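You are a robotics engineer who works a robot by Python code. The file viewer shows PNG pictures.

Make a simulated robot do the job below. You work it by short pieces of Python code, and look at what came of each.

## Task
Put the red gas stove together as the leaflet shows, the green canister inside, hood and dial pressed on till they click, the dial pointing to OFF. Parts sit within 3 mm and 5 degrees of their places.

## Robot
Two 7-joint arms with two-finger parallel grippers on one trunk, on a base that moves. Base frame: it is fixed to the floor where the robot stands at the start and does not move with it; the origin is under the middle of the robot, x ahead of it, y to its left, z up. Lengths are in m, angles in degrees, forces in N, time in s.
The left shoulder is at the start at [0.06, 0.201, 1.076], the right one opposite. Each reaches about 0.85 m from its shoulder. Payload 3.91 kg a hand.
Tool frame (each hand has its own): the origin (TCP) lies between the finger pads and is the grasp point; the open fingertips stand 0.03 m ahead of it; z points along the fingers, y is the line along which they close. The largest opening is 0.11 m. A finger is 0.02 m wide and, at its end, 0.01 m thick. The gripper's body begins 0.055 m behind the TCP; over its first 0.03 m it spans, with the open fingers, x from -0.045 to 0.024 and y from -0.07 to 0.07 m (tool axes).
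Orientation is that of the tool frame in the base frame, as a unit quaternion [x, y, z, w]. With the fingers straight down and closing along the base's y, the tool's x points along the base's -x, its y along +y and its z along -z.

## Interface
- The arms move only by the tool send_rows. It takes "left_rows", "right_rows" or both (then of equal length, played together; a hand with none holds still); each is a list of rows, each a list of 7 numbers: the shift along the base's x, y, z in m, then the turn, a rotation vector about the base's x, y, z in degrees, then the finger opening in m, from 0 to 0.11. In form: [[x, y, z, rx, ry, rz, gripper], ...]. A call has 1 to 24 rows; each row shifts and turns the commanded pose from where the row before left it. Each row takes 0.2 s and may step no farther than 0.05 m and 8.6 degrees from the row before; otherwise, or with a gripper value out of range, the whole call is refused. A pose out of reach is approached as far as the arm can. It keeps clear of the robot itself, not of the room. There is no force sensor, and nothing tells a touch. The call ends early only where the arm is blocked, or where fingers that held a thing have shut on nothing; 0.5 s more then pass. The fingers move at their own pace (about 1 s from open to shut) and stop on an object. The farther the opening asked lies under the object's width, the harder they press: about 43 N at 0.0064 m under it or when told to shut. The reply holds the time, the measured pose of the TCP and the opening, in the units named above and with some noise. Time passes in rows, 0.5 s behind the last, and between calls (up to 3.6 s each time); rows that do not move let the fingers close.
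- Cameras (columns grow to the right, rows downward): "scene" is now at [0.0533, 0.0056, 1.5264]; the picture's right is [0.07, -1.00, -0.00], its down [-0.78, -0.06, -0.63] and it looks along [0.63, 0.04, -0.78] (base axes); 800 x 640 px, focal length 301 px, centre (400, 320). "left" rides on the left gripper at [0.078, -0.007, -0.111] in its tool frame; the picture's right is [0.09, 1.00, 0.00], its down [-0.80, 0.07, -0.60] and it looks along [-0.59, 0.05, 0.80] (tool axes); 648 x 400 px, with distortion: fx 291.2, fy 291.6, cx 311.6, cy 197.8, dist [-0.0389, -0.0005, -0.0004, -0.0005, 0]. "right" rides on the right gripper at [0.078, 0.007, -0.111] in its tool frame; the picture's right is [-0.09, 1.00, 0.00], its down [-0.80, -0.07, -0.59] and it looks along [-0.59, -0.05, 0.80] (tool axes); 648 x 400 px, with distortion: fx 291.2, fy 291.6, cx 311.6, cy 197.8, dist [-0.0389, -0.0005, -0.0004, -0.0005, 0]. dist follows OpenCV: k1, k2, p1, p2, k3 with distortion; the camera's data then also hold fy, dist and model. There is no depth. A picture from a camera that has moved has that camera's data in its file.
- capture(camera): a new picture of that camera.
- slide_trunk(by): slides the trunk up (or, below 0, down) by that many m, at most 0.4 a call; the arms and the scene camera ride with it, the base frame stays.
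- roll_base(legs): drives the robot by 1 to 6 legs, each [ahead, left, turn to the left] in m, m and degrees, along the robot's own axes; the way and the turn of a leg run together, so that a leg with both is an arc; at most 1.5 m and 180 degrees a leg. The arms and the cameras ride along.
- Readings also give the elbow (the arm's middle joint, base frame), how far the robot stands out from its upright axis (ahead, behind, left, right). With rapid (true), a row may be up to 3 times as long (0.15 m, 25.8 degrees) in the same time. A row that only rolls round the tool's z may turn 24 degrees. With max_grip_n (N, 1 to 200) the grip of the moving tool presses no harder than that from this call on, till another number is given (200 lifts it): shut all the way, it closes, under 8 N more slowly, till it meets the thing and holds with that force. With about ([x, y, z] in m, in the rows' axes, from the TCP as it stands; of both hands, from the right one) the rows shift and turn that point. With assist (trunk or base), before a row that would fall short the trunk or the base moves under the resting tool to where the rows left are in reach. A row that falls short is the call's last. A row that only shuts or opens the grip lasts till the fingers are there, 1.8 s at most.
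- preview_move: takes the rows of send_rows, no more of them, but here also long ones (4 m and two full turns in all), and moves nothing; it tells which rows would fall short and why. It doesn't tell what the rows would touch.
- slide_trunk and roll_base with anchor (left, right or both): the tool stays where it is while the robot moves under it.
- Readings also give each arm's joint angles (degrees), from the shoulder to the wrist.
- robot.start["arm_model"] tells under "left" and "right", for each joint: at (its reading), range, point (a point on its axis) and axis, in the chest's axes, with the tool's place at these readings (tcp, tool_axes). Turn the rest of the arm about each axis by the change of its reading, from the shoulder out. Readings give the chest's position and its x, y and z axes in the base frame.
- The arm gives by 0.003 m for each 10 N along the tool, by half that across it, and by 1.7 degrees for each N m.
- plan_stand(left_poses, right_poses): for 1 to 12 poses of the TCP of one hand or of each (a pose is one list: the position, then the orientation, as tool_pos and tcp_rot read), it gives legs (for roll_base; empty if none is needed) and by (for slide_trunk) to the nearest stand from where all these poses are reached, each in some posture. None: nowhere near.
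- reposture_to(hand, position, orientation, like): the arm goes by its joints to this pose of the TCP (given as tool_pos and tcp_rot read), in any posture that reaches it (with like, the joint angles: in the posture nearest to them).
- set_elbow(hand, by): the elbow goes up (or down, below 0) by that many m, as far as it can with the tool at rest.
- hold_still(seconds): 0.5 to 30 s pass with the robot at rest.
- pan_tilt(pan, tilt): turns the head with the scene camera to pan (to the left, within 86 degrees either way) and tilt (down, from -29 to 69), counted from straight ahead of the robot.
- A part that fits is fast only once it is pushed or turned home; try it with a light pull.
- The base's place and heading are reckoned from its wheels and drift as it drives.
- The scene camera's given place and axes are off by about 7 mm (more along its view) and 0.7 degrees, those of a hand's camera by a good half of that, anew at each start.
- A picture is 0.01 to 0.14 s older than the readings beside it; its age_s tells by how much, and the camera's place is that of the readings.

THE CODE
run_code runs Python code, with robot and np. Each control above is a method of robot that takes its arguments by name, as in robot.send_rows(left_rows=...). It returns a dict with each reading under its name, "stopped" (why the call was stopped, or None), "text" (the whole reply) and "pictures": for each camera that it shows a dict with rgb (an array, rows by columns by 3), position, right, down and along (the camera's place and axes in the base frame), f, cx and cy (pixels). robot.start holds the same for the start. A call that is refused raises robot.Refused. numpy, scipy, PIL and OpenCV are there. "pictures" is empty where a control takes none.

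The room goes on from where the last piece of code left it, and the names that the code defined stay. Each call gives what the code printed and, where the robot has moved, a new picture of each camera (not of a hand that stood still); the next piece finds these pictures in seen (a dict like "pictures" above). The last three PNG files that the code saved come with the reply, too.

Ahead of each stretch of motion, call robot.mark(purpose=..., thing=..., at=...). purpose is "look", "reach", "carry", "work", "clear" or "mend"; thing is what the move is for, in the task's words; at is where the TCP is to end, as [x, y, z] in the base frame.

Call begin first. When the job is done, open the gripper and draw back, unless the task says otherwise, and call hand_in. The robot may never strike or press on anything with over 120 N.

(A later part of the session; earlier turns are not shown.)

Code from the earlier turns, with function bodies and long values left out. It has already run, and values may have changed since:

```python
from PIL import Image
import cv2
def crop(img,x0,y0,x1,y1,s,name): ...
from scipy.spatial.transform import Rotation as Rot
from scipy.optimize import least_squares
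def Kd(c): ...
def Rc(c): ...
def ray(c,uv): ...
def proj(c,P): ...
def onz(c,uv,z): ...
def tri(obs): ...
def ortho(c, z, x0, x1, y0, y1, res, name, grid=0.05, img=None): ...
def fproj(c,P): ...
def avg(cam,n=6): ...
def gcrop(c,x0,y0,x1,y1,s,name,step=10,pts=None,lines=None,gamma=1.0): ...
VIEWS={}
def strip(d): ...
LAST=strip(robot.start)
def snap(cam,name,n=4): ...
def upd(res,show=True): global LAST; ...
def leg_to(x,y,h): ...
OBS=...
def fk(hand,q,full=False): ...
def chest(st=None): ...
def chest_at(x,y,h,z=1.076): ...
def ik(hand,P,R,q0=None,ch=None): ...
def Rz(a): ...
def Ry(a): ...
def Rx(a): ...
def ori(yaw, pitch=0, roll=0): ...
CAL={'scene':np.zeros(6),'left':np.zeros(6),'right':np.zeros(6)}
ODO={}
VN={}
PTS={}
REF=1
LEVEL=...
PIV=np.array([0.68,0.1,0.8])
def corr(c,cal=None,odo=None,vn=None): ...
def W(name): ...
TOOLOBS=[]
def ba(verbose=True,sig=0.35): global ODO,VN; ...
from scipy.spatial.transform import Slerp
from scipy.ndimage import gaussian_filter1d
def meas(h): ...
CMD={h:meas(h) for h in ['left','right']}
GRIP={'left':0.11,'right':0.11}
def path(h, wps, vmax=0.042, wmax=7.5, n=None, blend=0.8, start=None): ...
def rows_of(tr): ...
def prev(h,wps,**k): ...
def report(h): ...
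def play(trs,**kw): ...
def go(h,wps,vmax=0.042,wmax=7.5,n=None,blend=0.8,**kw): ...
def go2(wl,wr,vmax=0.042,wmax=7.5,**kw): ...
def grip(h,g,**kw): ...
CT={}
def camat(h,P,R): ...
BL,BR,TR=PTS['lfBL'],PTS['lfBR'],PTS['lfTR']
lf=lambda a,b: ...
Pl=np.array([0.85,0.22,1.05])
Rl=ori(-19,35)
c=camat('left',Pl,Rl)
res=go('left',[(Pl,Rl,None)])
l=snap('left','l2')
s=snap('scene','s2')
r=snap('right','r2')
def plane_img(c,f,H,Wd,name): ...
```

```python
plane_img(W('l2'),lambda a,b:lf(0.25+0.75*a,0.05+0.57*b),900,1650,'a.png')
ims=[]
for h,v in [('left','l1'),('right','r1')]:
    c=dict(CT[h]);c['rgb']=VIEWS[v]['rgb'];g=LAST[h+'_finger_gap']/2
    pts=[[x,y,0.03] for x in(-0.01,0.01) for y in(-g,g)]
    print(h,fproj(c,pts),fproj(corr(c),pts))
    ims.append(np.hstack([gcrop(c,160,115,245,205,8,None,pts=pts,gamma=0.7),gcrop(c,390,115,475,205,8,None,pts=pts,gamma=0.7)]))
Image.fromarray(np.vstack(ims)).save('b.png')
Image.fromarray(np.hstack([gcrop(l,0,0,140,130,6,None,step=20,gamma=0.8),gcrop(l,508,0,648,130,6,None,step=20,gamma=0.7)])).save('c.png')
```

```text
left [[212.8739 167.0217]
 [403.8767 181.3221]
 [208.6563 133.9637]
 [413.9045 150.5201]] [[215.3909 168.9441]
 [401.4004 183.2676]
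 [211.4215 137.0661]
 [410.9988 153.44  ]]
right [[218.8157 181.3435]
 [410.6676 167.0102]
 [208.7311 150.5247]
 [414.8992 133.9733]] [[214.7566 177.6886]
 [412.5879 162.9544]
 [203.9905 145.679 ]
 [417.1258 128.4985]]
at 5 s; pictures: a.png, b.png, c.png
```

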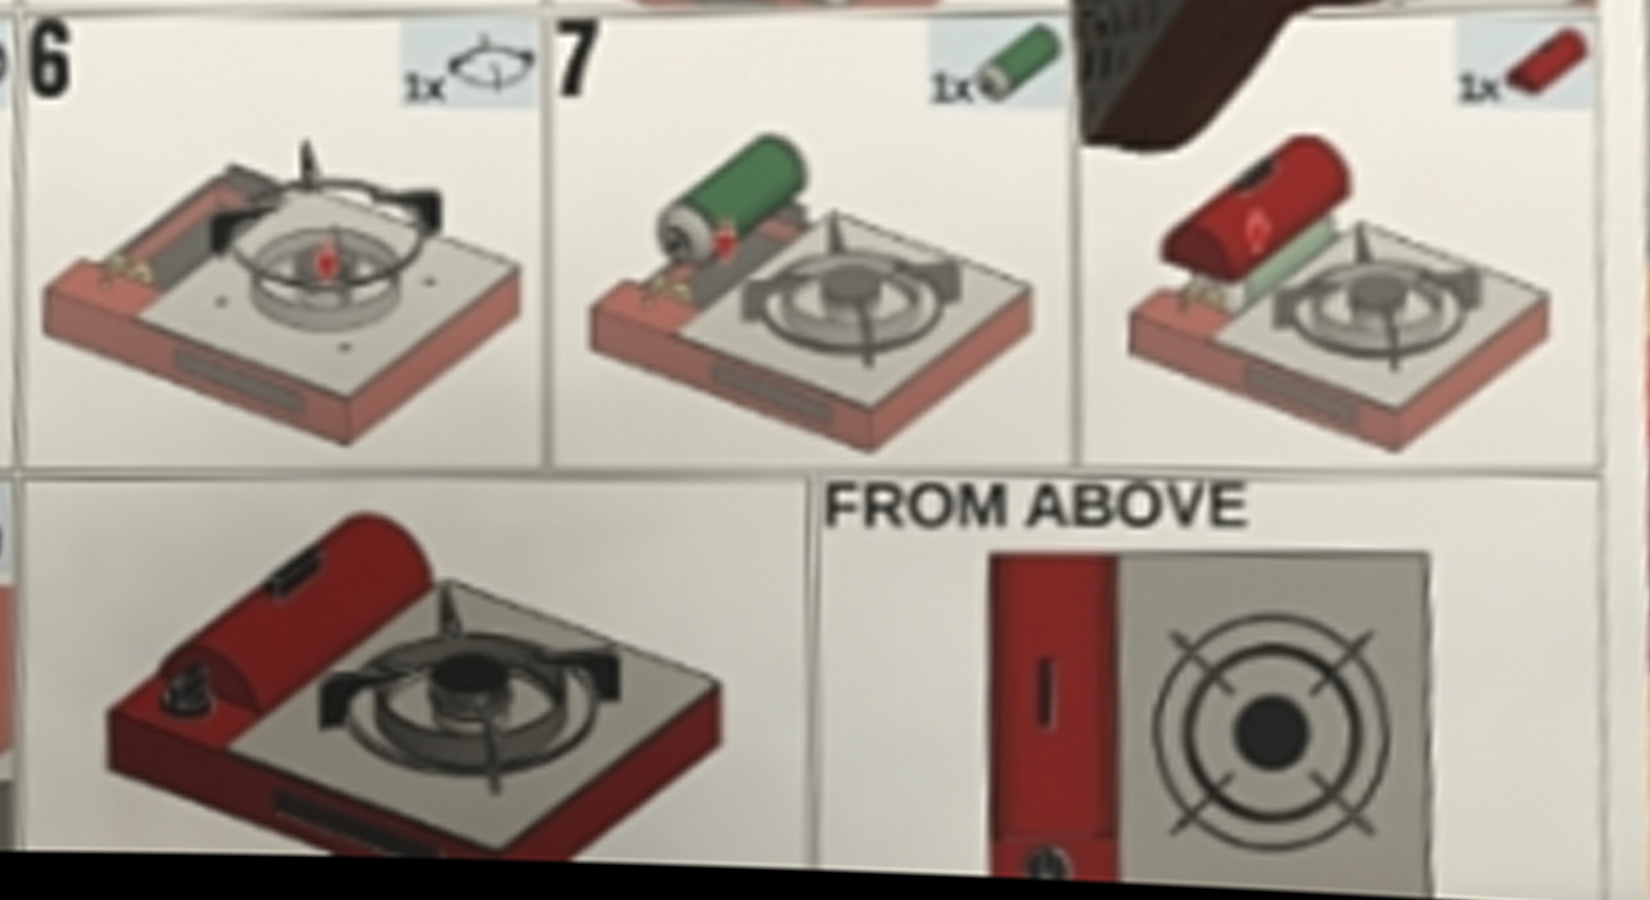

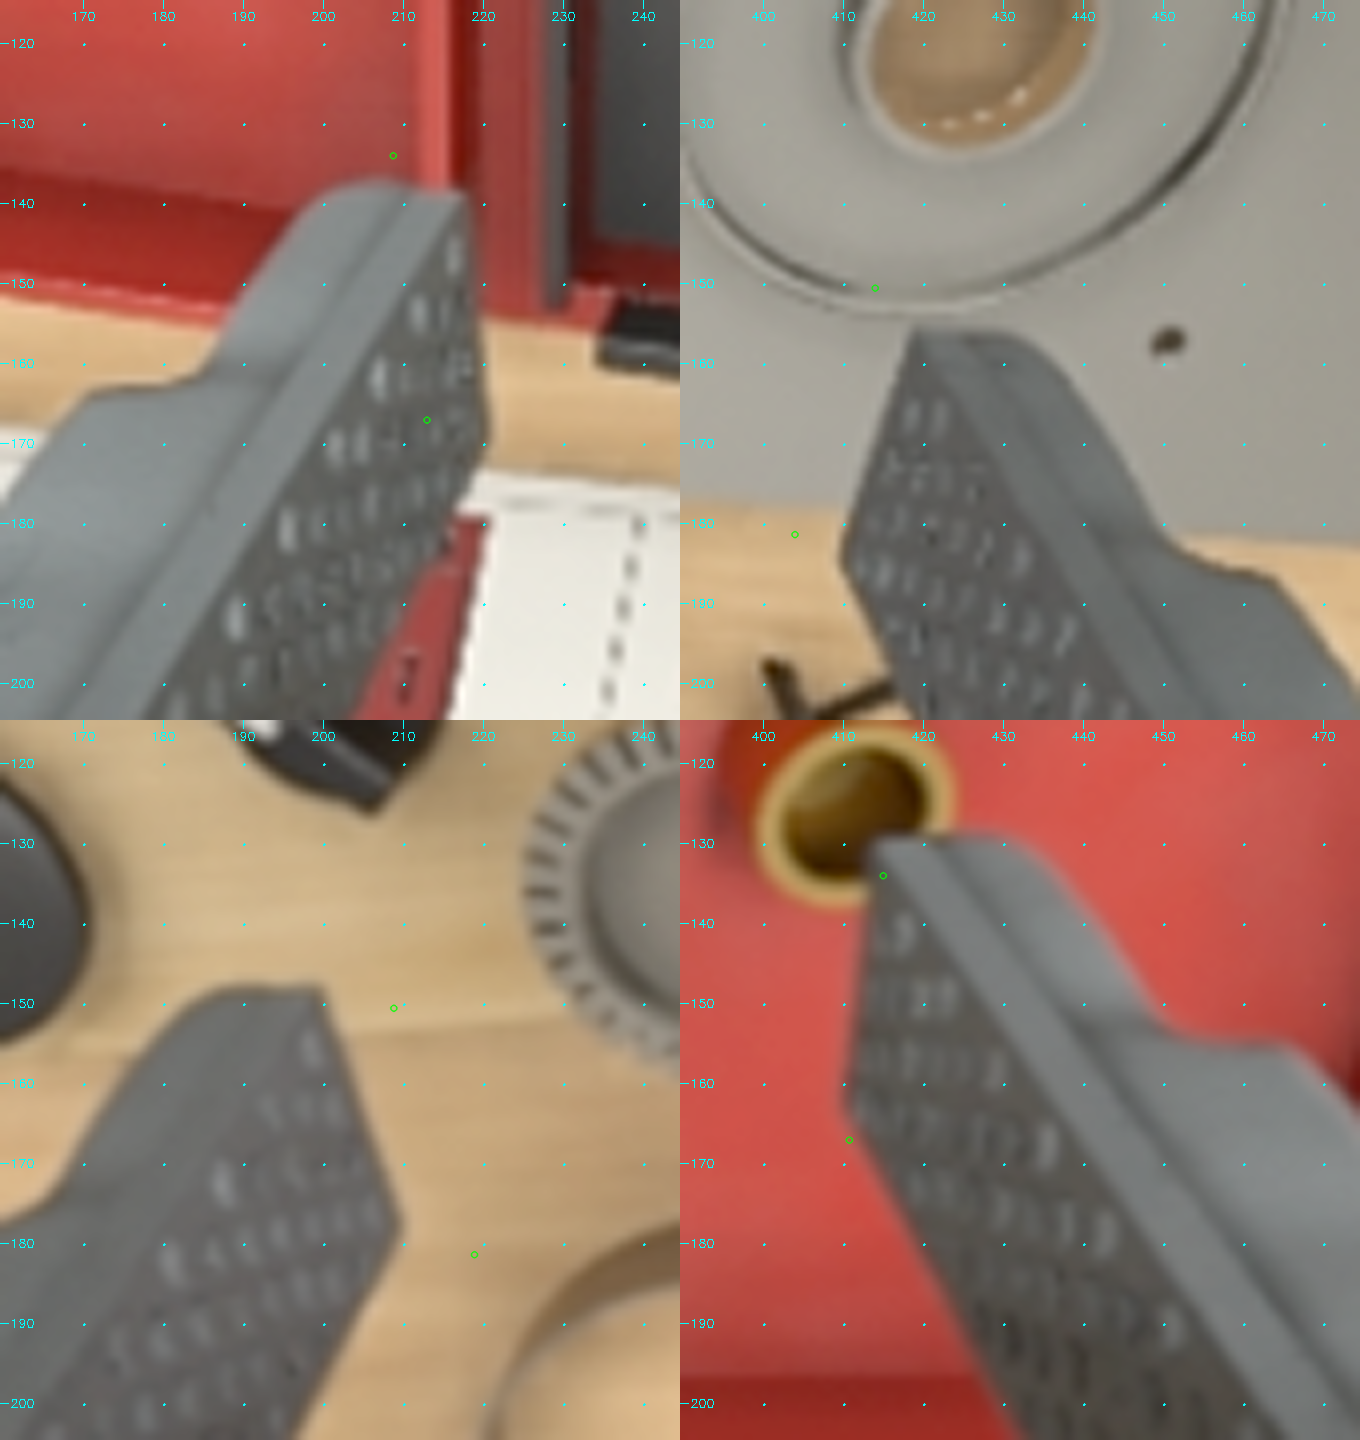

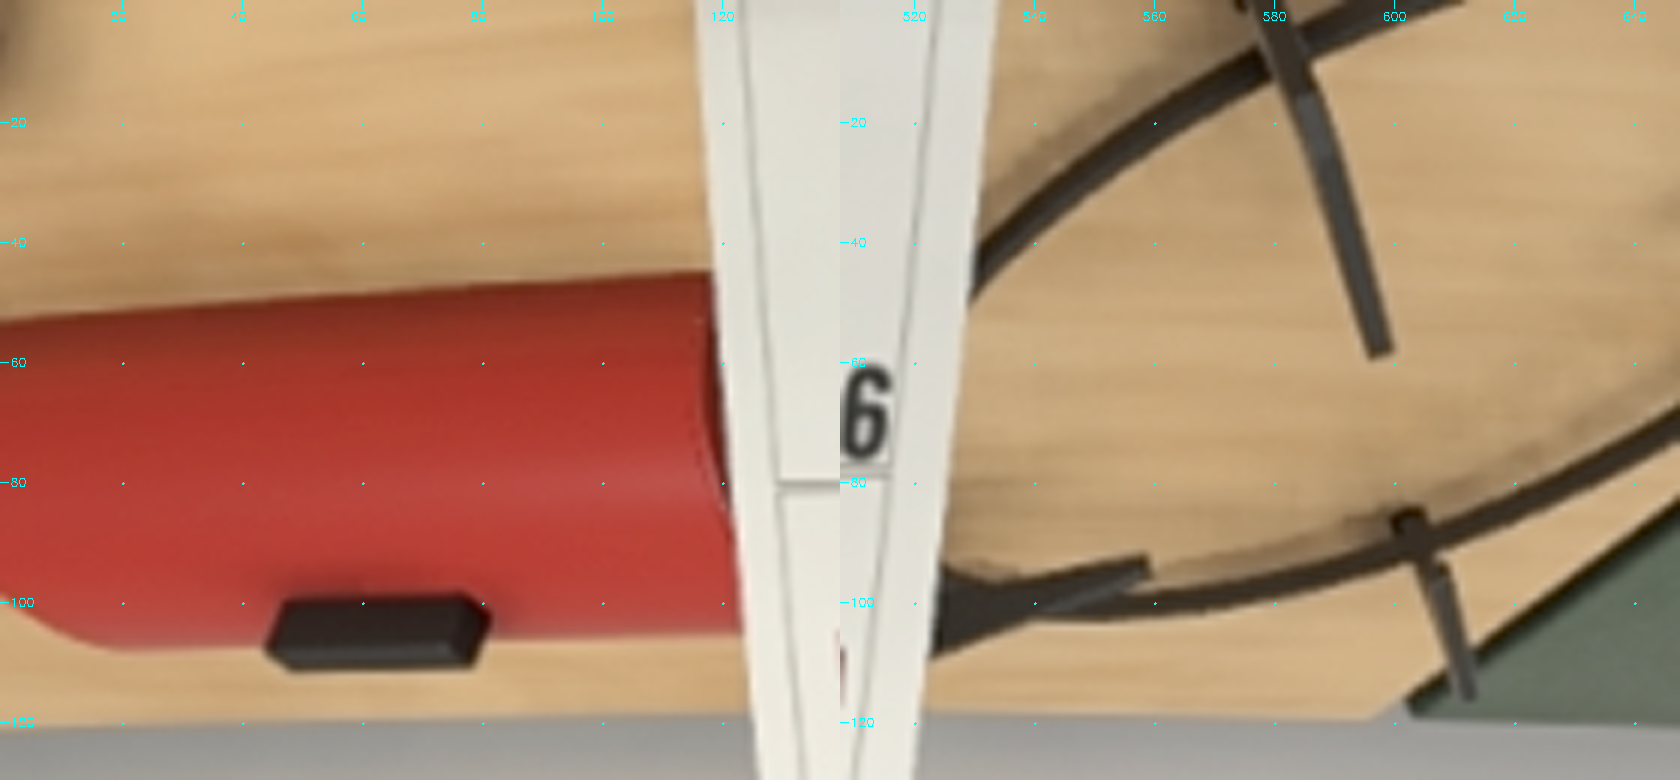

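```python
TOOLOBS.clear()
for h,uvs in [('left',[(221.0,170.0),(409.3,184.6),(218.0,138.6),(418.7,155.2)]),('right',[(210.1,177.9),(409.7,163.2),(199.9,147.5),(413.4,129.0)])]:
    g=0.055
    for P,uv in zip([[x,y,0.03] for x in(-0.0099,0.0099) for y in(-g,g)],uvs): TOOLOBS.append((h,CT[h],np.array(P),np.array(uv),0.7))
ba()
def circ(c,rad,z=None,n=72,a0=0,a1=360):
    a=np.radians(np.linspace(a0,a1,n));return np.stack([c[0]+rad*np.cos(a),c[1]+rad*np.sin(a),np.full(n,c[2] if z is None else z)],1)
TC=np.mean([PTS[k] for k in LEVEL[0]],0);print(TC)
# collar top centre
print(tri([(W('l1'),np.array([426.9,119.5])),(W('s1'),np.array([288.9,337.3]))]))
for z in [0.008,0.01,0.012,0.014]: print(z,fproj(W('l1'),TC+[0,0,z]),fproj(W('s1'),TC+[0,0,z]))
L=[circ(TC,0.026),circ(TC+[0,0,0.011],0.026),circ(TC,0.063)]
gcrop(W('l1'),375,65,480,165,10,'a.png',lines=L)
gcrop(W('s1'),255,310,325,370,14,'b.png',lines=L)
```

```text
cost 28.801290820730358 n 108
scene [6.5 0.1 5.7] [-0.05  0.37  0.36] +- [1.9 2.2 1.7] [0.17 0.14 0.11]
left [-2.8 -1.9 -3.5] [-0.07 -0.33 -0.1 ] +- [0.5 0.5 0.5] [0.16 0.15 0.11]
right [3.2 0.5 5.9] [-0.26 -0.15  0.03] +- [0.4 0.5 0.5] [0.16 0.12 0.1 ]
{0: (array([-4.4,  0.5]), np.float64(0.31))}
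trFR [0.6701 0.3498 0.8082] [1.1 1.1 1.9] {}
trFL [0.7138 0.6138 0.8083] [1.5 2.3 1.9] {}
trBL [0.9416 0.5766 0.8082] [2.2 2.2 1.9] {}
trBR [0.899  0.3127 0.8082] [1.8 1.2 1.9] {}
hFR [0.7291 0.4083 0.8082] [1.3 1.3 1.9] {}
hFL [0.7514 0.5408 0.8083] [1.5 1.9 1.9] {}
hBL [0.8835 0.5188 0.8082] [1.9 1.9 1.9] {}
hBR [0.862  0.3861 0.8081] [1.7 1.4 1.9] {}
spindle [0.6166 0.2373 0.8626] [0.9 0.9 1.4] {}
boxFL [0.5948 0.2861 0.8538] [1.  1.  1.4] {}
boxBL [0.6497 0.2726 0.8537] [1.  0.8 1.3] {}
boxBR [0.6269 0.1823 0.8538] [0.9 0.7 1.3] {}
stBR [ 0.7712 -0.1005  0.8554] [1.4 1.1 1.9] {'s0': 0.8}
socket [0.6715 0.0472 0.8389] [1.  0.7 1.5] {}
bdFL [ 0.5779 -0.0878  0.8081] [1.  0.9 2.1] {}
bdFR [ 0.5327 -0.3437  0.8082] [1.2 2.  2.1] {}
lfBL [0.9439 0.3963 0.8019] [2.1 1.6 2.1] {}
lfBR [ 0.8639 -0.0172  0.8017] [1.8 1.1 2. ] {}
lfTR [ 1.008  -0.0452  1.0646] [5.5 1.7 3.2] {}
bdBR [ 0.6292 -0.3623  0.8081] [1.4 2.2 2.1] {}
bdBL [ 0.6752 -0.1068  0.8081] [1.4 1.1 2.1] {}
[0.8063 0.4633 0.8082]
(array([0.8088, 0.4655, 0.8127]), [array([-0., -0.]), array([-0., -0.])])
0.008 [[426.439 118.897]] [[289.1665 337.2354]]
0.01 [[426.8373 119.3706]] [[288.9667 336.8305]]
0.012 [[427.2383 119.8475]] [[288.7662 336.4242]]
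0.014 [[427.6422 120.3279]] [[288.5649 336.0164]]
at 5 s; pictures: a.png, b.png
```

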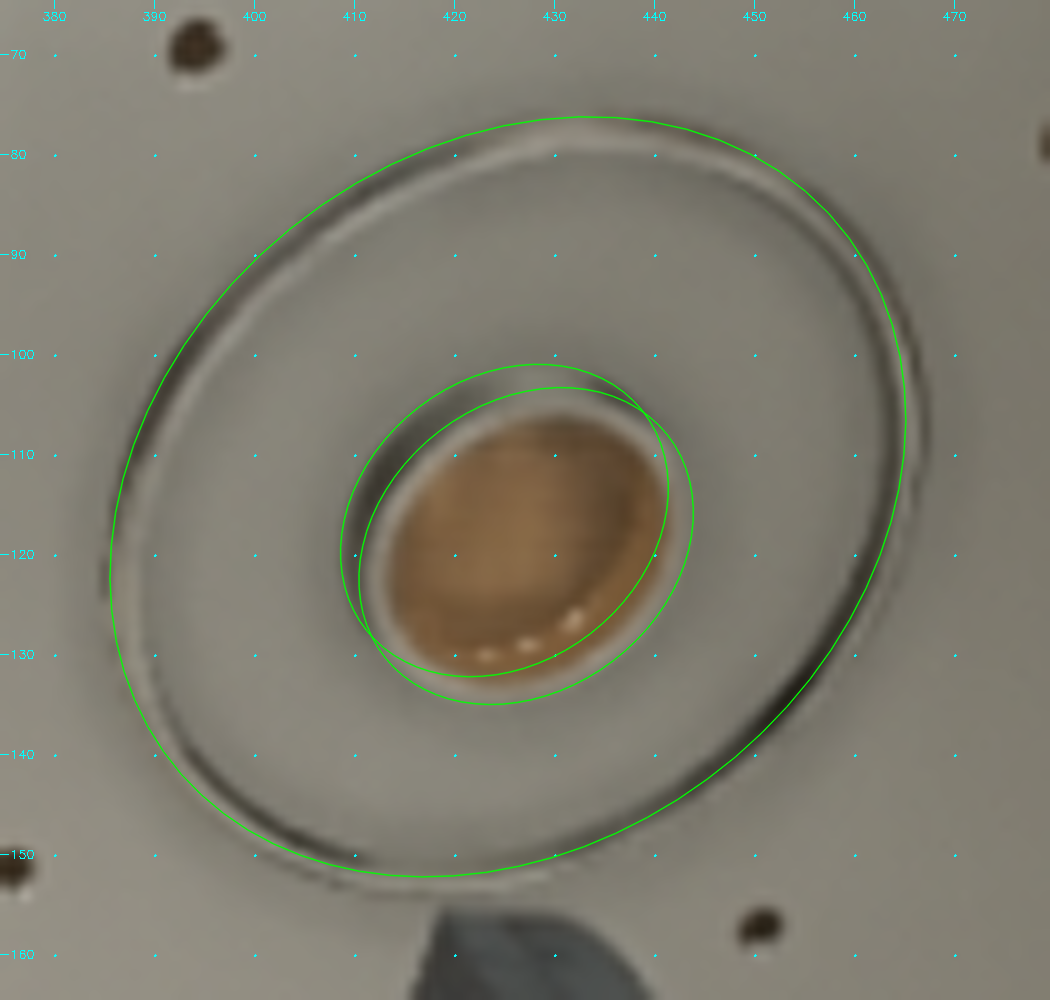

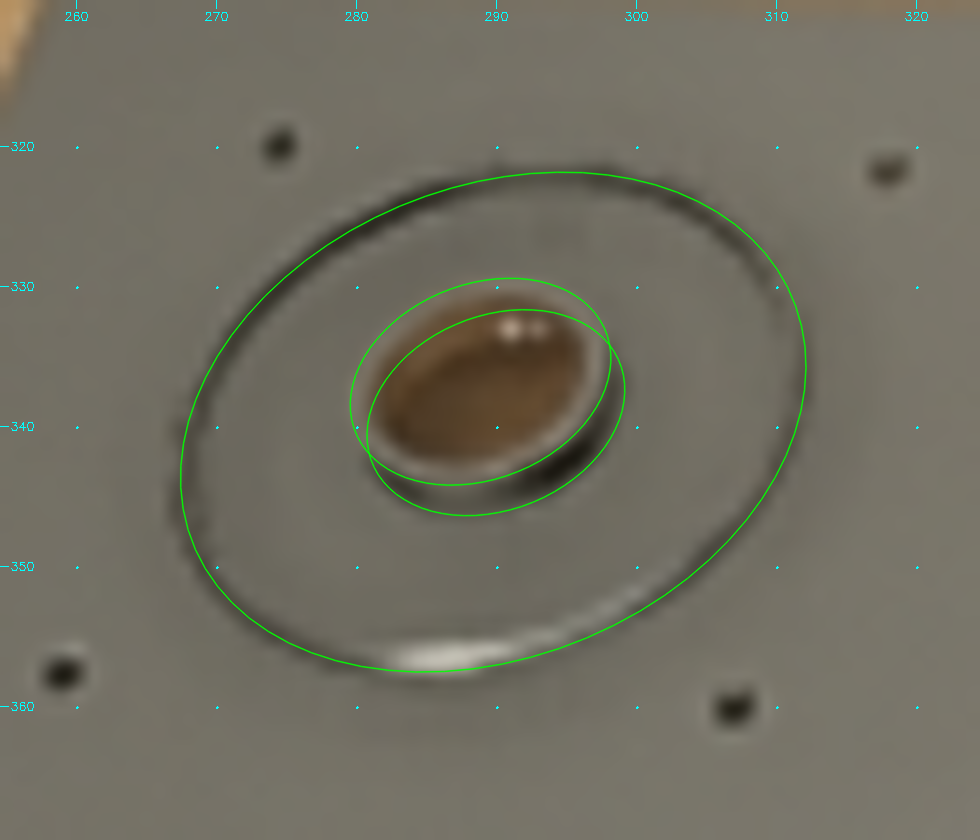

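```python
Pg=np.array([TC[0],TC[1],0.905]);Rg=ori(25)
print(ik('left',Pg,Rg),ik('left',[0.6715,0.047,0.89],ori(-70)))
Pr=np.array([0.60,-0.25,1.02]);Rr_=ori(-10,0)
print(ik('right',Pr,Rr_))
print('can',onz(W('s1'),(589,299),0.965),onz(W('l0'),(50,193),0.8))
prev('left',[([0.83,0.38,1.0],ori(8,12),0.09),(Pg,Rg,0.075),([TC[0],TC[1],0.84],None,None),([0.78,0.42,0.95],None,None),([0.6715,0.047,0.95],ori(-70),None),([0.6715,0.047,0.89],None,None)])
prev('right',[(Pr,Rr_,None)])
```

```text
(array([ 10.4,  43.1,  -7.4,  78.9, -17.6,  54. ,  29.2]), 0.0) (array([-25.8,  62.7,  12.3,  78. , -33.8,  56.6,  -4.4]), 0.0)
(array([ 16.7,  21.7,  -0.8,  89. , -20.9,  64.6,  -9.1]), 0.0)
can [ 0.732  -0.3277  0.965 ] [ 0.756  -0.3452  0.8   ]
every row is in reach
every row is in reach
at 5 s; pictures: scene
```

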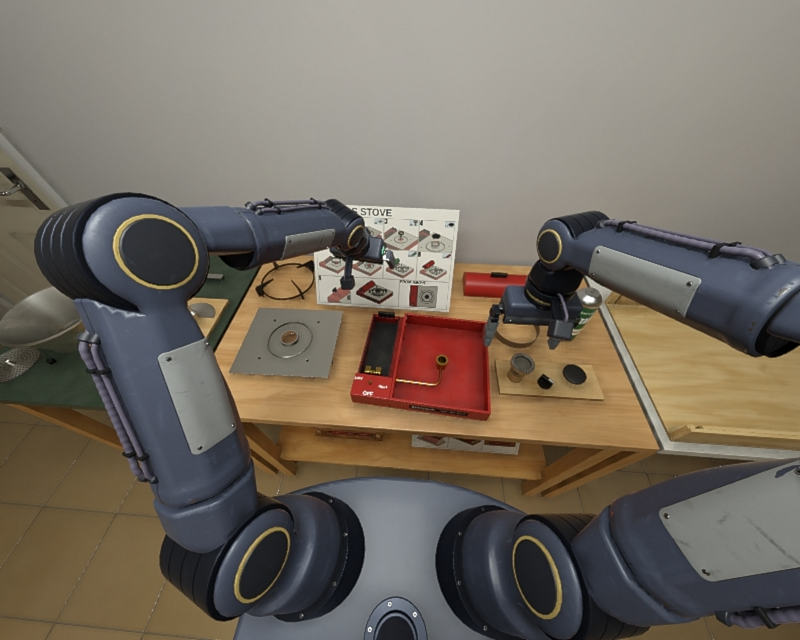

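```python
Pr=np.array([0.605,-0.24,1.04]);Rr_=ori(10,0)
robot.mark(purpose='reach',thing='top tray of the stove',at=Pg.tolist())
go2([([0.82,0.38,1.0],ori(8,12),0.09),(Pg,Rg,0.075)],[(Pr,Rr_,0.09)])
l=snap('left','l3');s=snap('scene','s3');r=snap('right','r3')
def tiles(v,names,name,rad=11,sc=12,cols=5,gamma=1.0,pts=None):
    c=W(v) if isinstance(v,str) else v;out=[]
    img=cv2.copyMakeBorder(c['rgb'],40,40,40,40,cv2.BORDER_CONSTANT)
    if gamma!=1: img=(255*(img/255.)**gamma).astype(np.uint8)
    for k in names:
        uv=fproj(c,(pts or PTS)[k])[0];H,Wd=c['rgb'].shape[:2]
        if not(0<uv[0]<Wd and 0<uv[1]<H):continue
        n=2*rad*sc;g=(np.arange(n)-n/2)/sc
        X,Y=np.meshgrid(g+uv[0]+40,g+uv[1]+40)
        t=cv2.remap(img,X.astype(np.float32),Y.astype(np.float32),cv2.INTER_CUBIC)
        for d in range(-10,11,2):
            cv2.circle(t,(n//2+d*sc,n//2),1,(0,255,255),-1);cv2.circle(t,(n//2,n//2+d*sc),1,(0,255,255),-1)
        cv2.circle(t,(n//2,n//2),4,(0,255,0),1)
        cv2.putText(t,'%s %.1f %.1f'%(k,*uv),(3,14),0,0.5,(0,255,0),1);t[-1]=255;t[:,-1]=255;out.append(t)
    while len(out)%cols:out.append(np.zeros_like(out[0]))
    Image.fromarray(np.vstack([np.hstack(out[i:i+cols]) for i in range(0,len(out),cols)])).save(name)
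tiles('l3',list(PTS),'a.png');tiles('r3',list(PTS),'b.png')
gcrop(W('l3'),220,20,420,200,6,'c.png',lines=[circ(TC,0.0255),circ(TC+[0,0,0.01],0.0255)],step=20)
```

```text
left pos [0.8065 0.464  0.9052] err mm [0.2 0.7 0.2] rot err [ 0.16 -0.2   0.07] gap 0.0768 q [8.8, 42.8, -9.8, 79.6, -16.0, 53.2, 28.3] chest z 1.0759 t 8.1
right pos [ 0.6026 -0.2387  1.0408] err mm [-2.4  1.3  0.8] rot err [-0.23 -0.02  0.1 ] gap 0.0911 q [14.3, 19.7, -0.9, 88.5, -20.9, 67.4, -27.7] chest z 1.0759 t 8.1
at 8 s; pictures: scene, right, left, a.png, b.png, c.png
```

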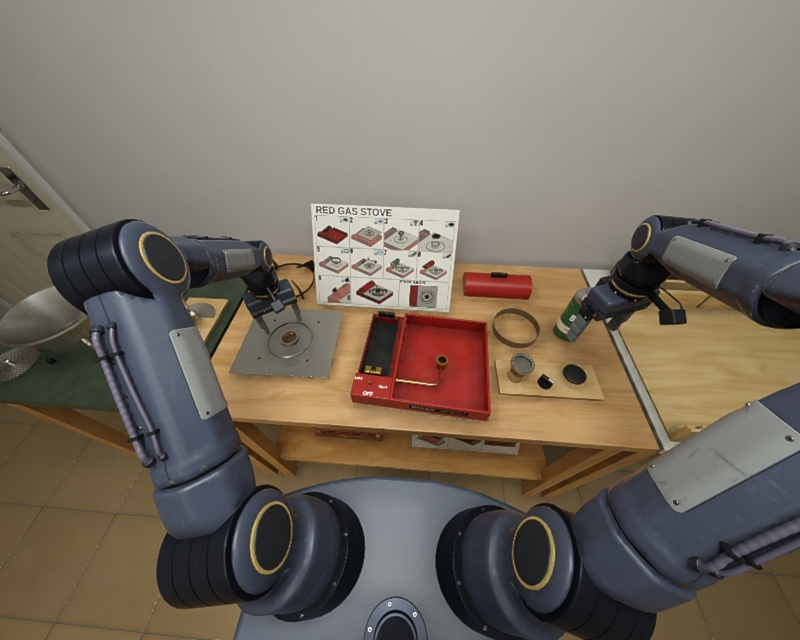

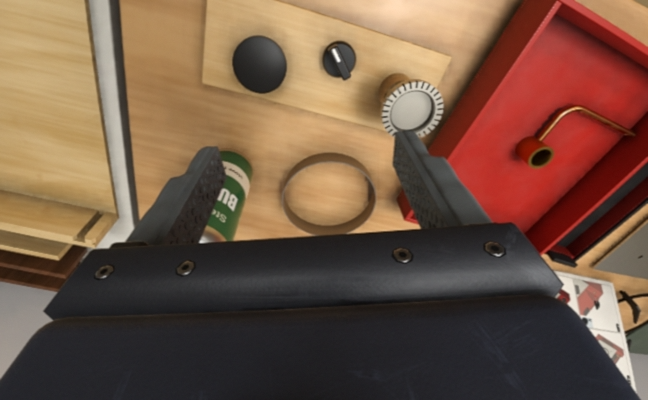

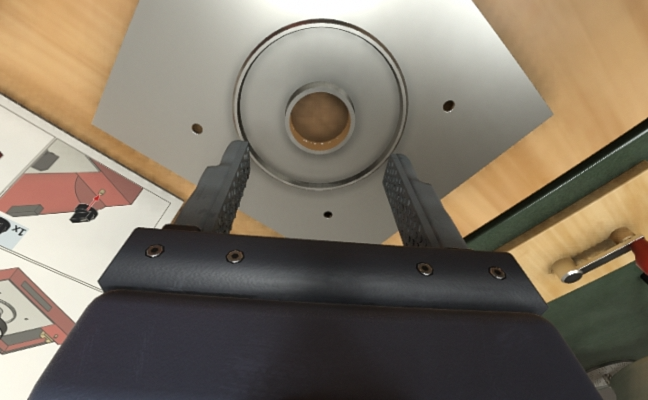

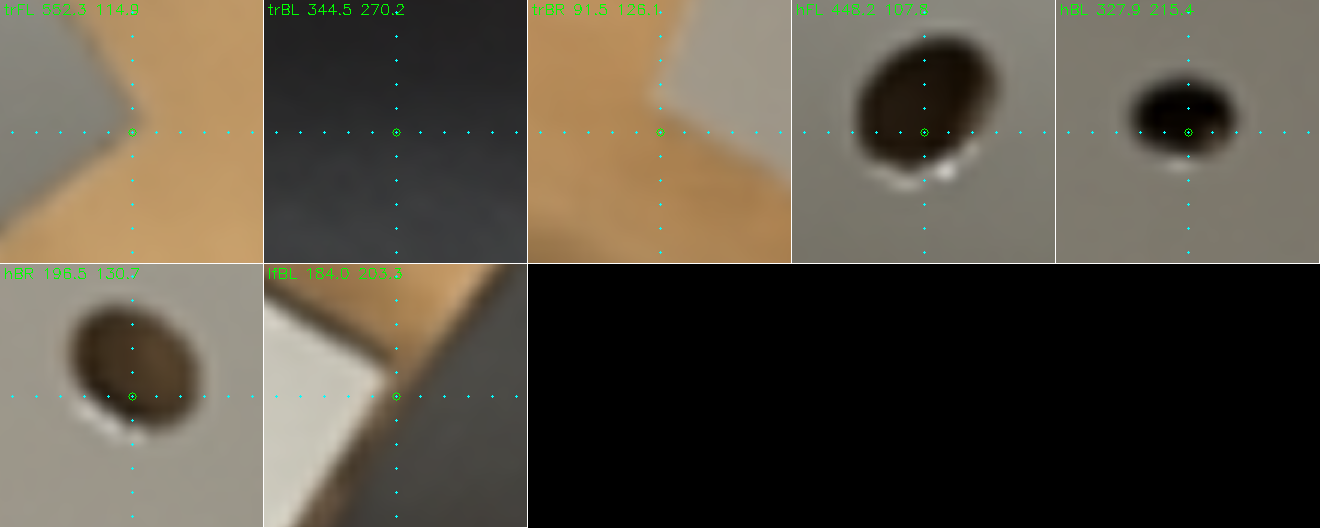

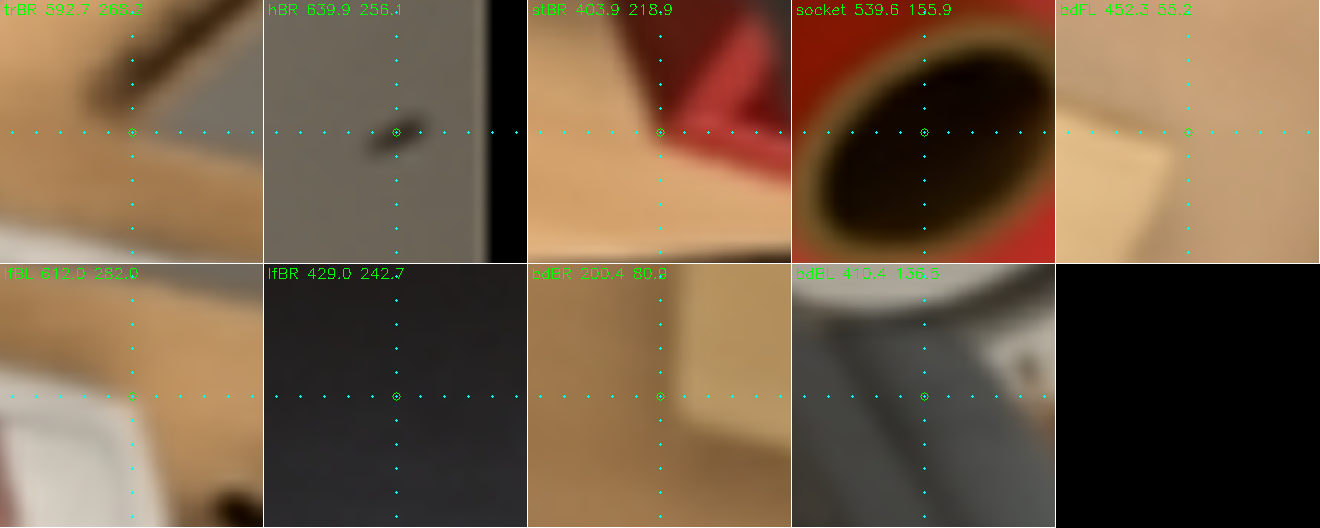

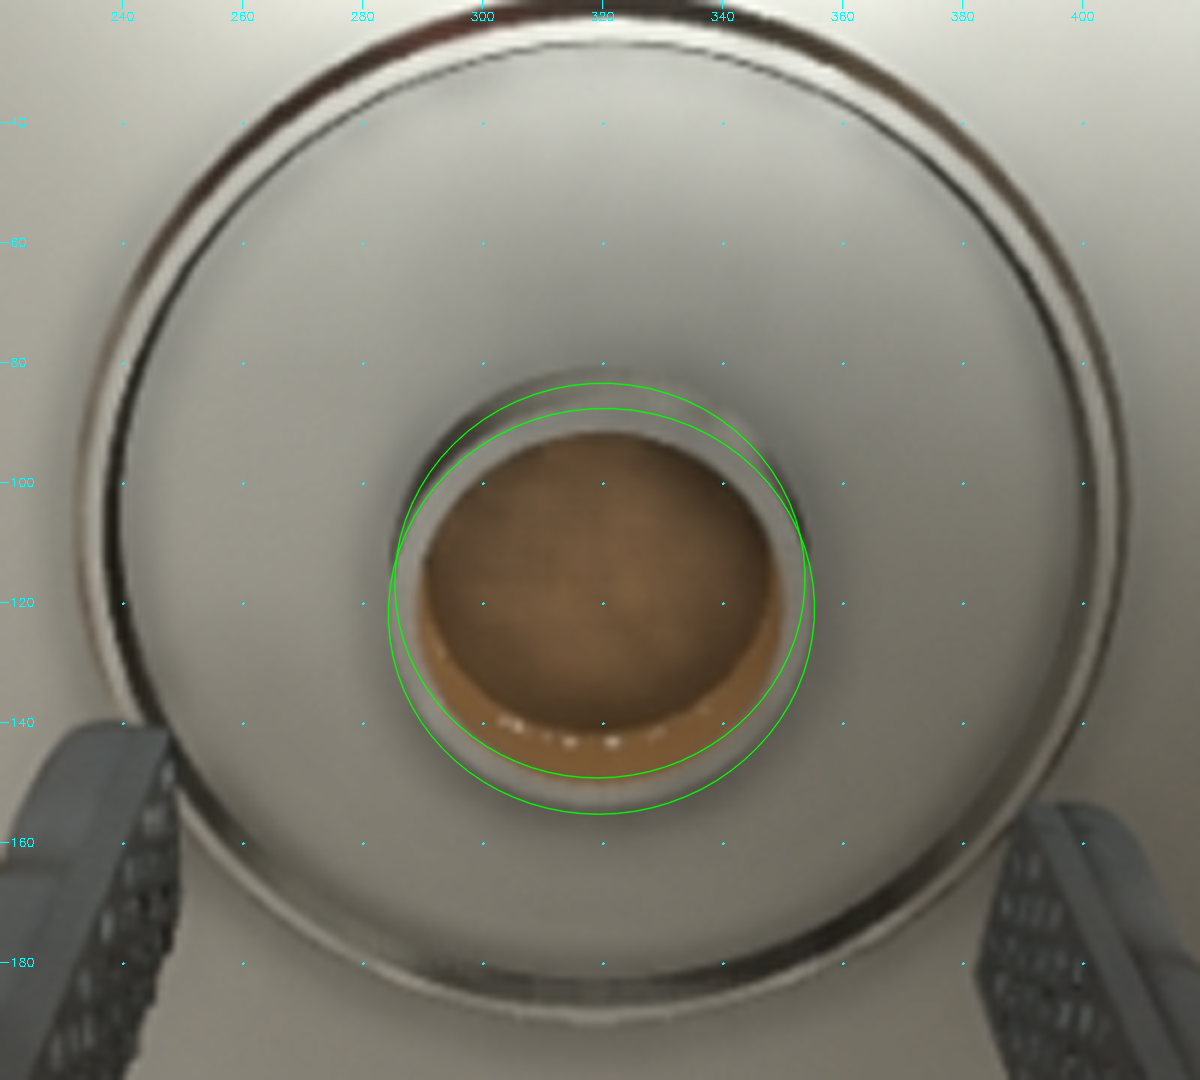

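```python
def addo(v,d):
    for k,uv in d.items(): OBS.setdefault(k,{})[v]=tuple(uv)
addo('l3',{'trFL':(553.7,114.0),'trBR':(90.2,123.5),'hFL':(448.6,105.8),'hBL':(327.5,214.4),'hBR':(196.5,128.6),'lfBL':(183.4,201.6)})
addo('r3',{'trBR':(593.0,268.0),'hBR':(640.2,256.4),'stBR':(404.0,219.6),'socket':(540.9,157.0),'bdFL':(451.3,56.5),'lfBL':(612.3,282.4),'bdBR':(202.0,82.8)})
ba()
TC=np.mean([PTS[k] for k in LEVEL[0]],0);print(TC)
def rect(c,yaw,u0,u1,v0,v1,z):
    R=Rz(yaw);cs=[(u0,v0),(u1,v0),(u1,v1),(u0,v1),(u0,v0)]
    P=np.concatenate([np.linspace(a,b,12) for a,b in zip(cs[:-1],cs[1:])])
    return np.c_[P,np.zeros(len(P))]@R.T+[c[0],c[1],z]
SC=PTS['socket'].copy();SY=-14.0
L=[rect(SC,SY,-0.1335,0.1335,-0.1165,0.1165,0.8545)]
gcrop(W('r1'),300,0,648,230,4,'a.png',step=20,lines=L)
gcrop(W('r3'),380,0,648,280,4,'b.png',step=20,lines=L)
gcrop(W('s3'),340,300,505,430,8,'c.png',step=10,lines=L)
```

```text
cost 37.780378243946494 n 134
scene [ 7.2 -0.1  7.1] [-0.09  0.31  0.32] +- [1.8 2.1 1.1] [0.15 0.12 0.09]
left [-2.8 -1.7 -3.5] [ 0.01 -0.31 -0.18] +- [0.4 0.4 0.5] [0.12 0.11 0.08]
right [2.9 0.7 6. ] [-0.17 -0.05  0.01] +- [0.3 0.4 0.5] [0.13 0.09 0.08]
{0: (array([-3.8,  0.5]), np.float64(0.31))}
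trFR [0.6691 0.3493 0.8093] [0.7 0.6 1. ] {}
trFL [0.7127 0.6128 0.8095] [0.8 1.  0.9] {}
trBL [0.9393 0.5754 0.8094] [1.2 1.1 1. ] {}
trBR [0.897  0.3123 0.8095] [0.8 0.6 0.9] {}
hFR [0.7279 0.4077 0.8094] [0.8 0.7 1. ] {}
hFL [0.7499 0.5395 0.8094] [0.7 0.8 1. ] {}
hBL [0.8818 0.5177 0.8094] [0.9 0.8 1. ] {}
hBR [0.8602 0.3858 0.8092] [0.8 0.6 0.9] {}
spindle [0.6161 0.2371 0.8635] [0.6 0.7 1. ] {}
boxFL [0.5942 0.2857 0.8548] [0.6 0.8 0.9] {}
boxBL [0.6489 0.2723 0.8547] [0.6 0.6 0.8] {}
boxBR [0.6263 0.1822 0.8548] [0.6 0.5 0.8] {}
stBR [ 0.7708 -0.0999  0.856 ] [0.8 0.6 0.9] {'s0': 0.9}
socket [0.6707 0.0478 0.8407] [0.6 0.5 0.8] {}
bdFL [ 0.5784 -0.0876  0.8076] [0.7 0.6 1.1] {}
bdFR [ 0.5335 -0.343   0.8079] [0.9 1.1 1.2] {}
lfBL [0.9415 0.3958 0.8032] [1.  0.7 1. ] {}
lfBR [ 0.8625 -0.0162  0.803 ] [1.1 0.7 1.1] {}
lfTR [ 1.0073 -0.0444  1.0642] [5.3 1.5 3.1] {}
bdBR [ 0.6302 -0.3609  0.8079] [1.  1.  1.2] {}
bdBL [ 0.6756 -0.1061  0.8078] [1.  0.7 1.2] {}
[0.8047 0.4626 0.8094]
at 8 s; pictures: a.png, b.png, c.png
```

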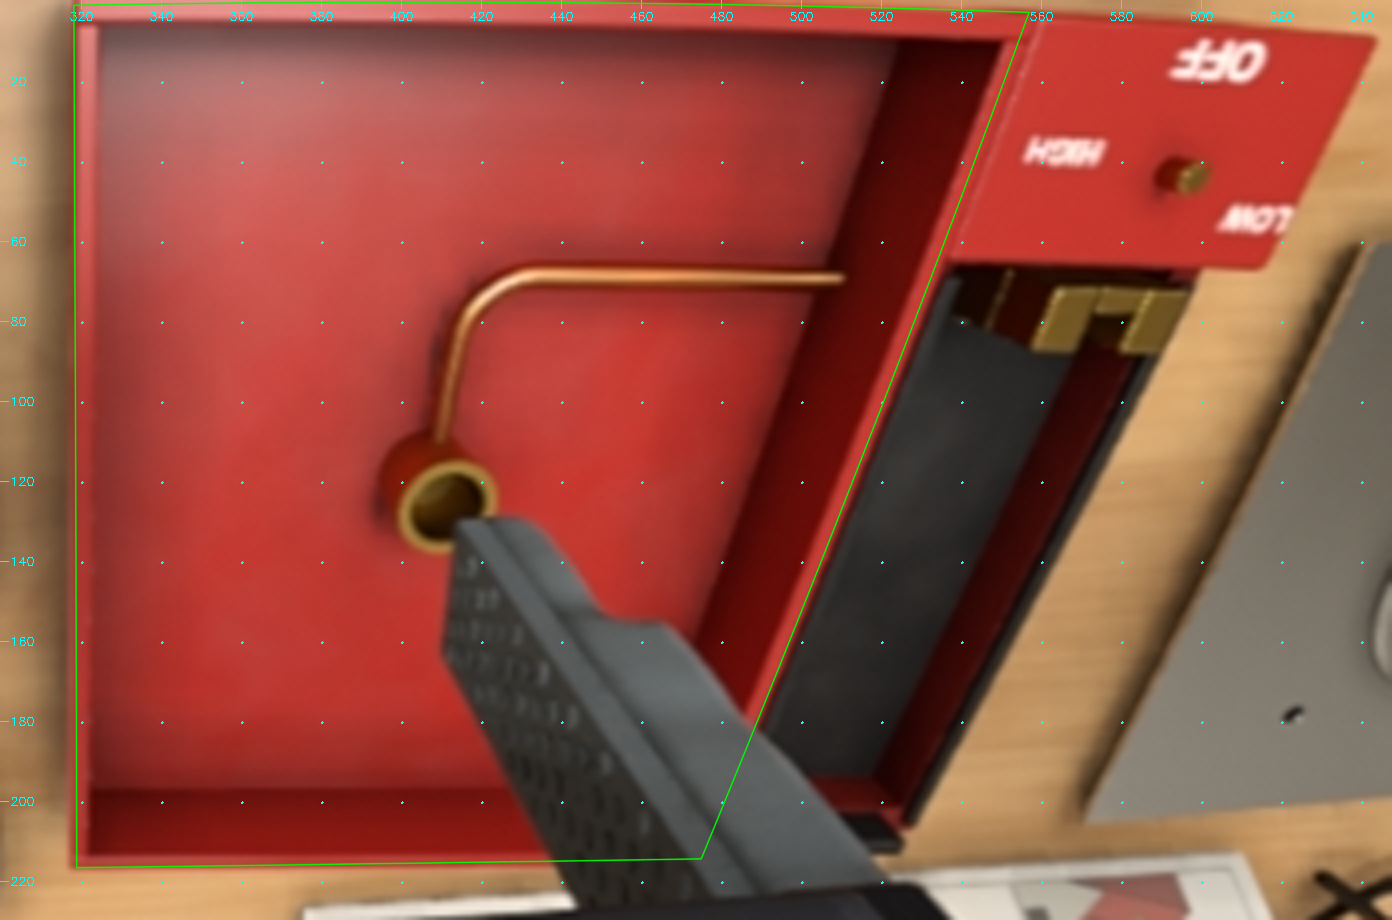

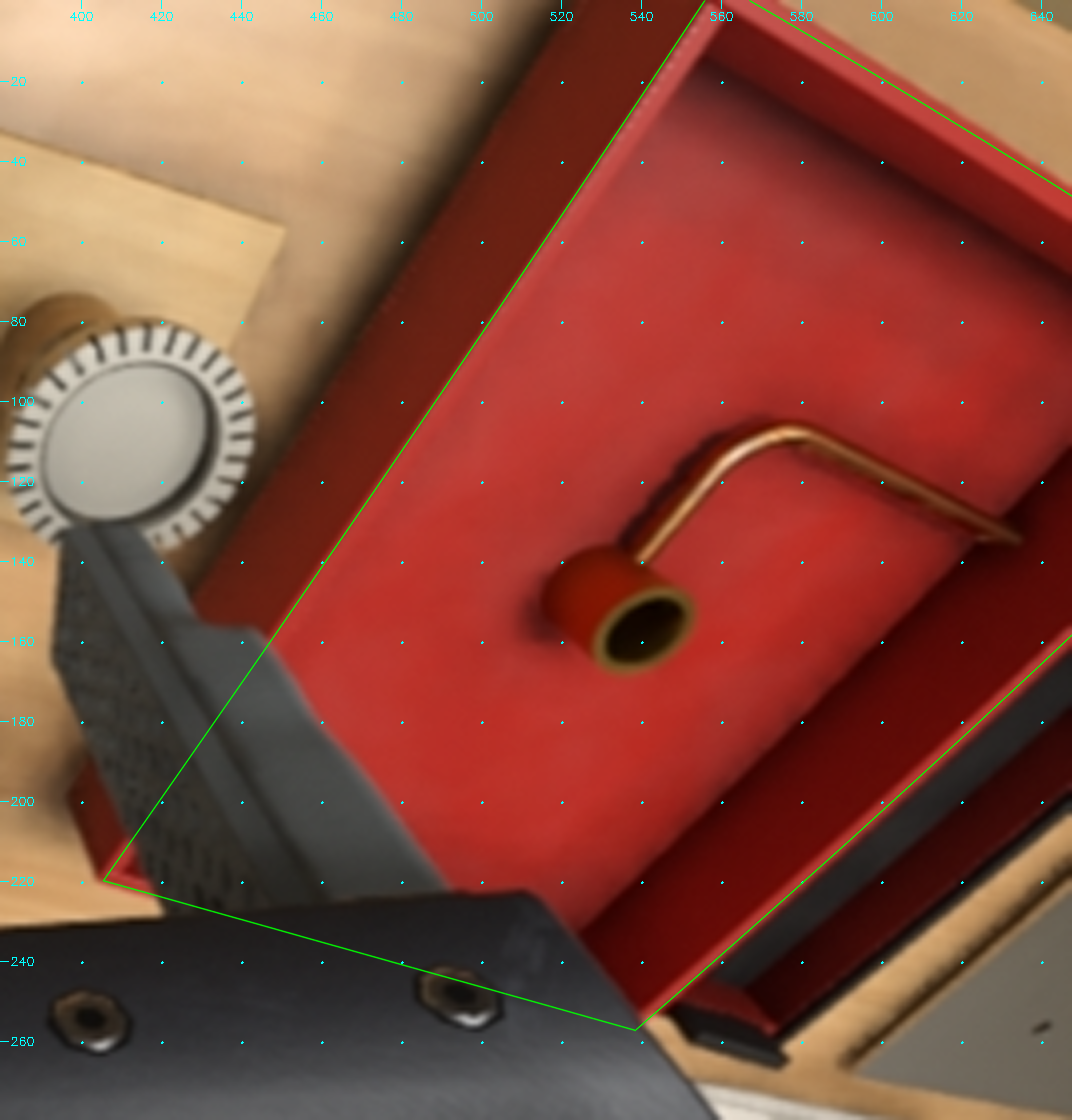

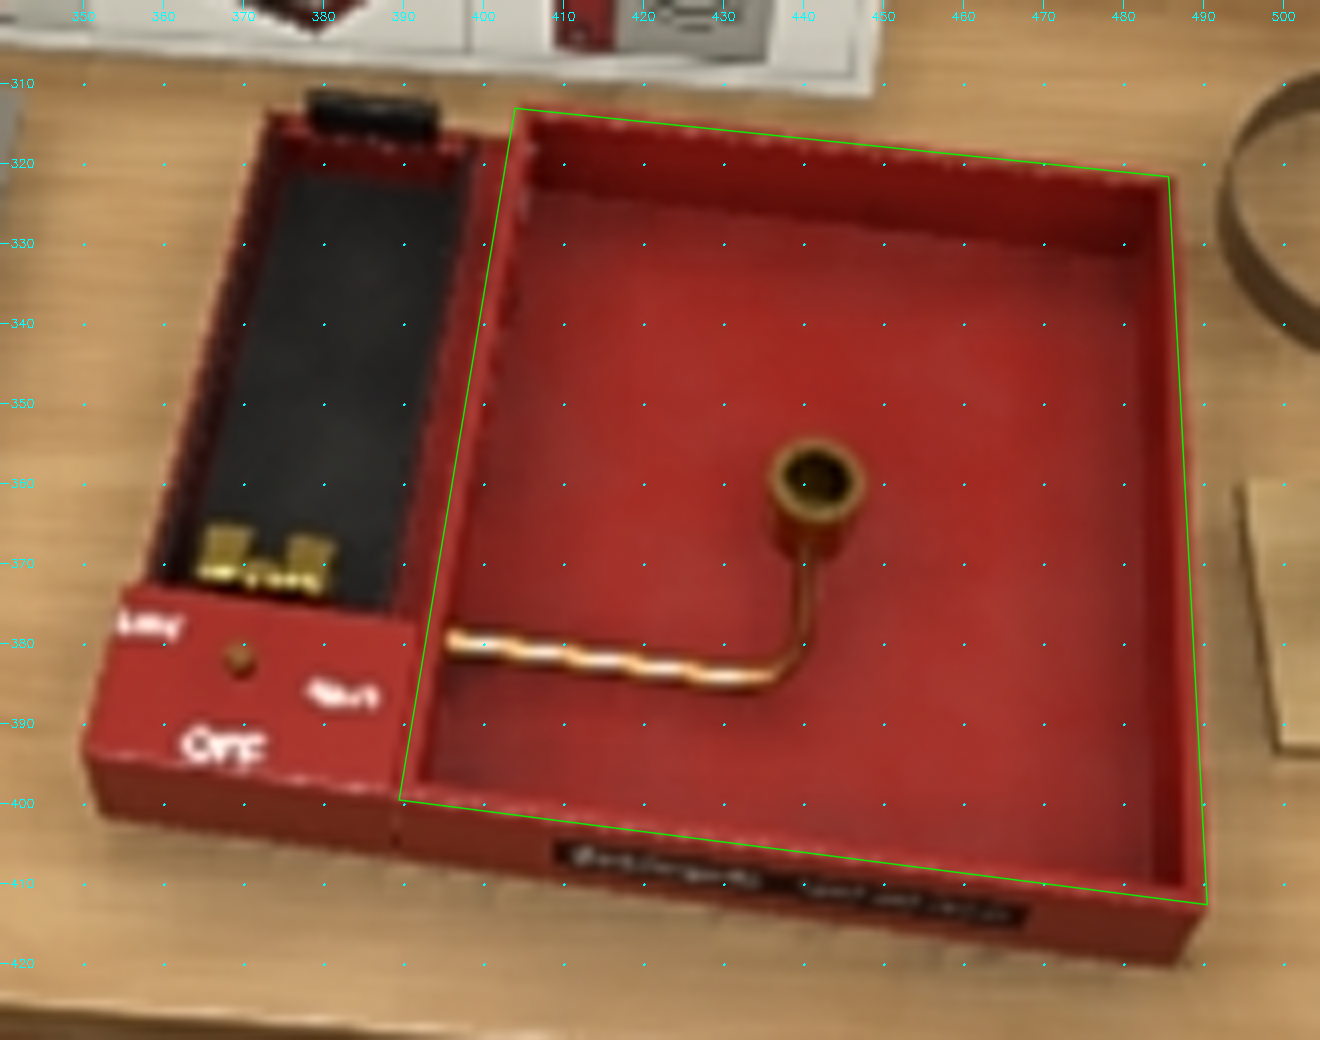

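```python
from scipy.ndimage import map_coordinates
def handmask(c):
    m=np.zeros(c['rgb'].shape[:2],np.uint8)
    if c['cam']=='scene': return m
    h=c['cam'];ct=corr(CT[h]);g=c['state'][h+'_finger_gap']/2
    for sg in(-1,1):
        for za,zb,t in[(0.03,0.01,0.011),(0.014,-0.055,0.022)]:
            P=[[x,sg*y,z] for x in(-0.0105,0.0105) for y in(g,g+t) for z in(za,zb)]
            cv2.fillConvexPoly(m,cv2.convexHull(fproj(ct,P).round().astype(np.int32)),1)
    poly={'left':[(80,275),(105,222),(525,250),(552,312),(605,400),(30,400)],'right':[(45,310),(80,243),(530,218),(572,290),(640,400),(0,400)]}[h]
    cv2.fillPoly(m,[np.array(poly,np.int32)],1)
    return cv2.dilate(m,np.ones((7,7),np.uint8))
def findedge(c,P,w,pol=0,thr=3,mask=None):
    uv=fproj(c,P);t=np.gradient(uv,axis=0);t/=np.linalg.norm(t,axis=1,keepdims=True)+1e-9;n=np.c_[t[:,1],-t[:,0]]
    ss=np.arange(-w-0.5,w+0.51,0.25);Q=uv[:,None]+n[:,None]*ss[None,:,None]
    img=c['rgb'].astype(float)
    I=np.stack([map_coordinates(img[...,k],[Q[...,1],Q[...,0]],order=3,mode='nearest') for k in range(3)],-1)
    G=gaussian_filter1d(I,1.6,axis=1,order=1,mode='nearest')*4
    g=np.linalg.norm(G,axis=2)
    if callable(pol): g=pol(G)
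    elif pol: g=g*(np.sign(G.sum(2))==pol)
    i=g[:,1:-1].argmax(1)+1;a=np.arange(len(P));y0,y1,y2=g[a,i-1],g[a,i],g[a,i+1]
    d=ss[i]+0.25*np.clip(0.5*(y0-y2)/(y0-2*y1+y2-1e-9),-1,1);e=uv+n*d[:,None]
    H,Wd=img.shape[:2];ok=(y1>thr)&(y1>=y0)&(y1>=y2)&(abs(d)<=w)&(e[:,0]>1)&(e[:,0]<Wd-2)&(e[:,1]>1)&(e[:,1]<H-2)
    m=handmask(c) if mask is None else mask
    ok&=m[np.clip(e[:,1].round().astype(int),0,H-1),np.clip(e[:,0].round().astype(int),0,Wd-1)]==0
    return e,n,ok
def efit(model,x0,ws=(2.5,1.5),prior=None,quiet=False):
    x=np.array(x0,float)
    for w in ws:
        M=model(x);E=[findedge(m[0],m[1],w,*m[2:]) for m in M]
        def parts(x): return [((fproj(m[0],m[1])-e)*n).sum(1)[ok] for m,(e,n,ok) in zip(model(x),E)]
        def f(x): return np.concatenate(parts(x)+([(x-x0)/np.array(prior)*0.5] if prior is not None else []))
        so=least_squares(f,x,loss='soft_l1',f_scale=0.3,x_scale='jac');x=so.x
    if not quiet: print('fit',x,[(len(p),round(float(np.median(p)),2),round(float(np.median(abs(p))),2)) if len(p) else None for p in parts(x)])
    return x
def seg(c,yaw,a,b,n=30): return np.linspace(a,b,n)@Rz(yaw).T+[c[0],c[1],0]
cs={v:W(v) for v in['r1','r3','l1']}
def m_st(x):
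    c=x[:2];y=x[2];a,b,z=x[3:6];S=lambda p,q:seg(c,y,p,q)
    F=S([-a,-.1,z],[-a,.1,z]);B=S([a,-.1,z],[a,.1,z]);Lf=S([-.12,b,z],[.12,b,z]);Rt=S([-.12,-b,z],[.12,-b,z])
    return [(cs['r1'],F),(cs['r1'],B),(cs['r1'],Lf),(cs['r1'],Rt),(cs['r3'],F),(cs['r3'],Lf),(cs['l1'],Rt),(cs['l1'],B),(cs['l1'],Lf)]
xs=efit(m_st,[SC[0],SC[1],-14,0.129,0.1125,0.8548],ws=(1.5,1.0))
d1=PTS['trFL']-PTS['trFR']+PTS['trBL']-PTS['trBR'];d2=PTS['trBL']-PTS['trFL']+PTS['trBR']-PTS['trFR']
TY=(np.degrees(np.arctan2(d1[1],d1[0]))-90+np.degrees(np.arctan2(d2[1],d2[0])))/2
print(TY,np.linalg.norm(d1)/2,np.linalg.norm(d2)/2,[Rz(-TY)@(PTS[k]-TC) for k in LEVEL[0]])
Pg=np.array([TC[0],TC[1],TC[2]+0.0315])
robot.mark(purpose='reach',thing='top tray of the stove',at=Pg.tolist())
go('left',[(Pg,None,0.068)],vmax=0.03)
grip('left',0.04,max_grip_n=45)
l=snap('left','l4')
tiles('l4',list(PTS),'a.png')
```

```text
fit [  0.6708   0.0479 -14.6106   0.1292   0.1118   0.8544] [(30, 0.23, 0.23), (22, 0.1, 0.1), (19, 0.14, 0.14), (30, 0.18, 0.3), (15, -0.28, 0.28), (19, -0.21, 0.21), (21, -0.25, 0.25), (19, -0.1, 0.1), (21, -0.07, 0.19)]
-9.2742290448823 0.26681779196044164 0.23027826987211664 [array([-0.1156, -0.1337, -0.    ]), array([-0.1151,  0.1334,  0.0001]), array([ 0.1146,  0.1331, -0.    ]), array([ 0.1152, -0.1334,  0.0001]), array([-0.067 , -0.0665,  0.    ]), array([-0.0665,  0.0671,  0.    ]), array([ 0.0672,  0.0668, -0.    ]), array([ 0.0671, -0.0668, -0.0001])]
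left pos [0.8044 0.4634 0.8415] err mm [-0.3  0.8  0.6] rot err [0.09 0.14 0.18] gap 0.0678 q [11.0, 49.6, -10.3, 80.0, -16.0, 45.8, 28.4] chest z 1.0759 t 9.5
left pos [0.8062 0.4637 0.8426] err mm [1.5 1.1 1.7] rot err [0.09 0.14 0.18] gap 0.0503 q [10.9, 49.7, -10.3, 79.7, -16.0, 46.1, 28.4] chest z 1.0759 t 10.2
at 10 s; pictures: scene, left, a.png
```

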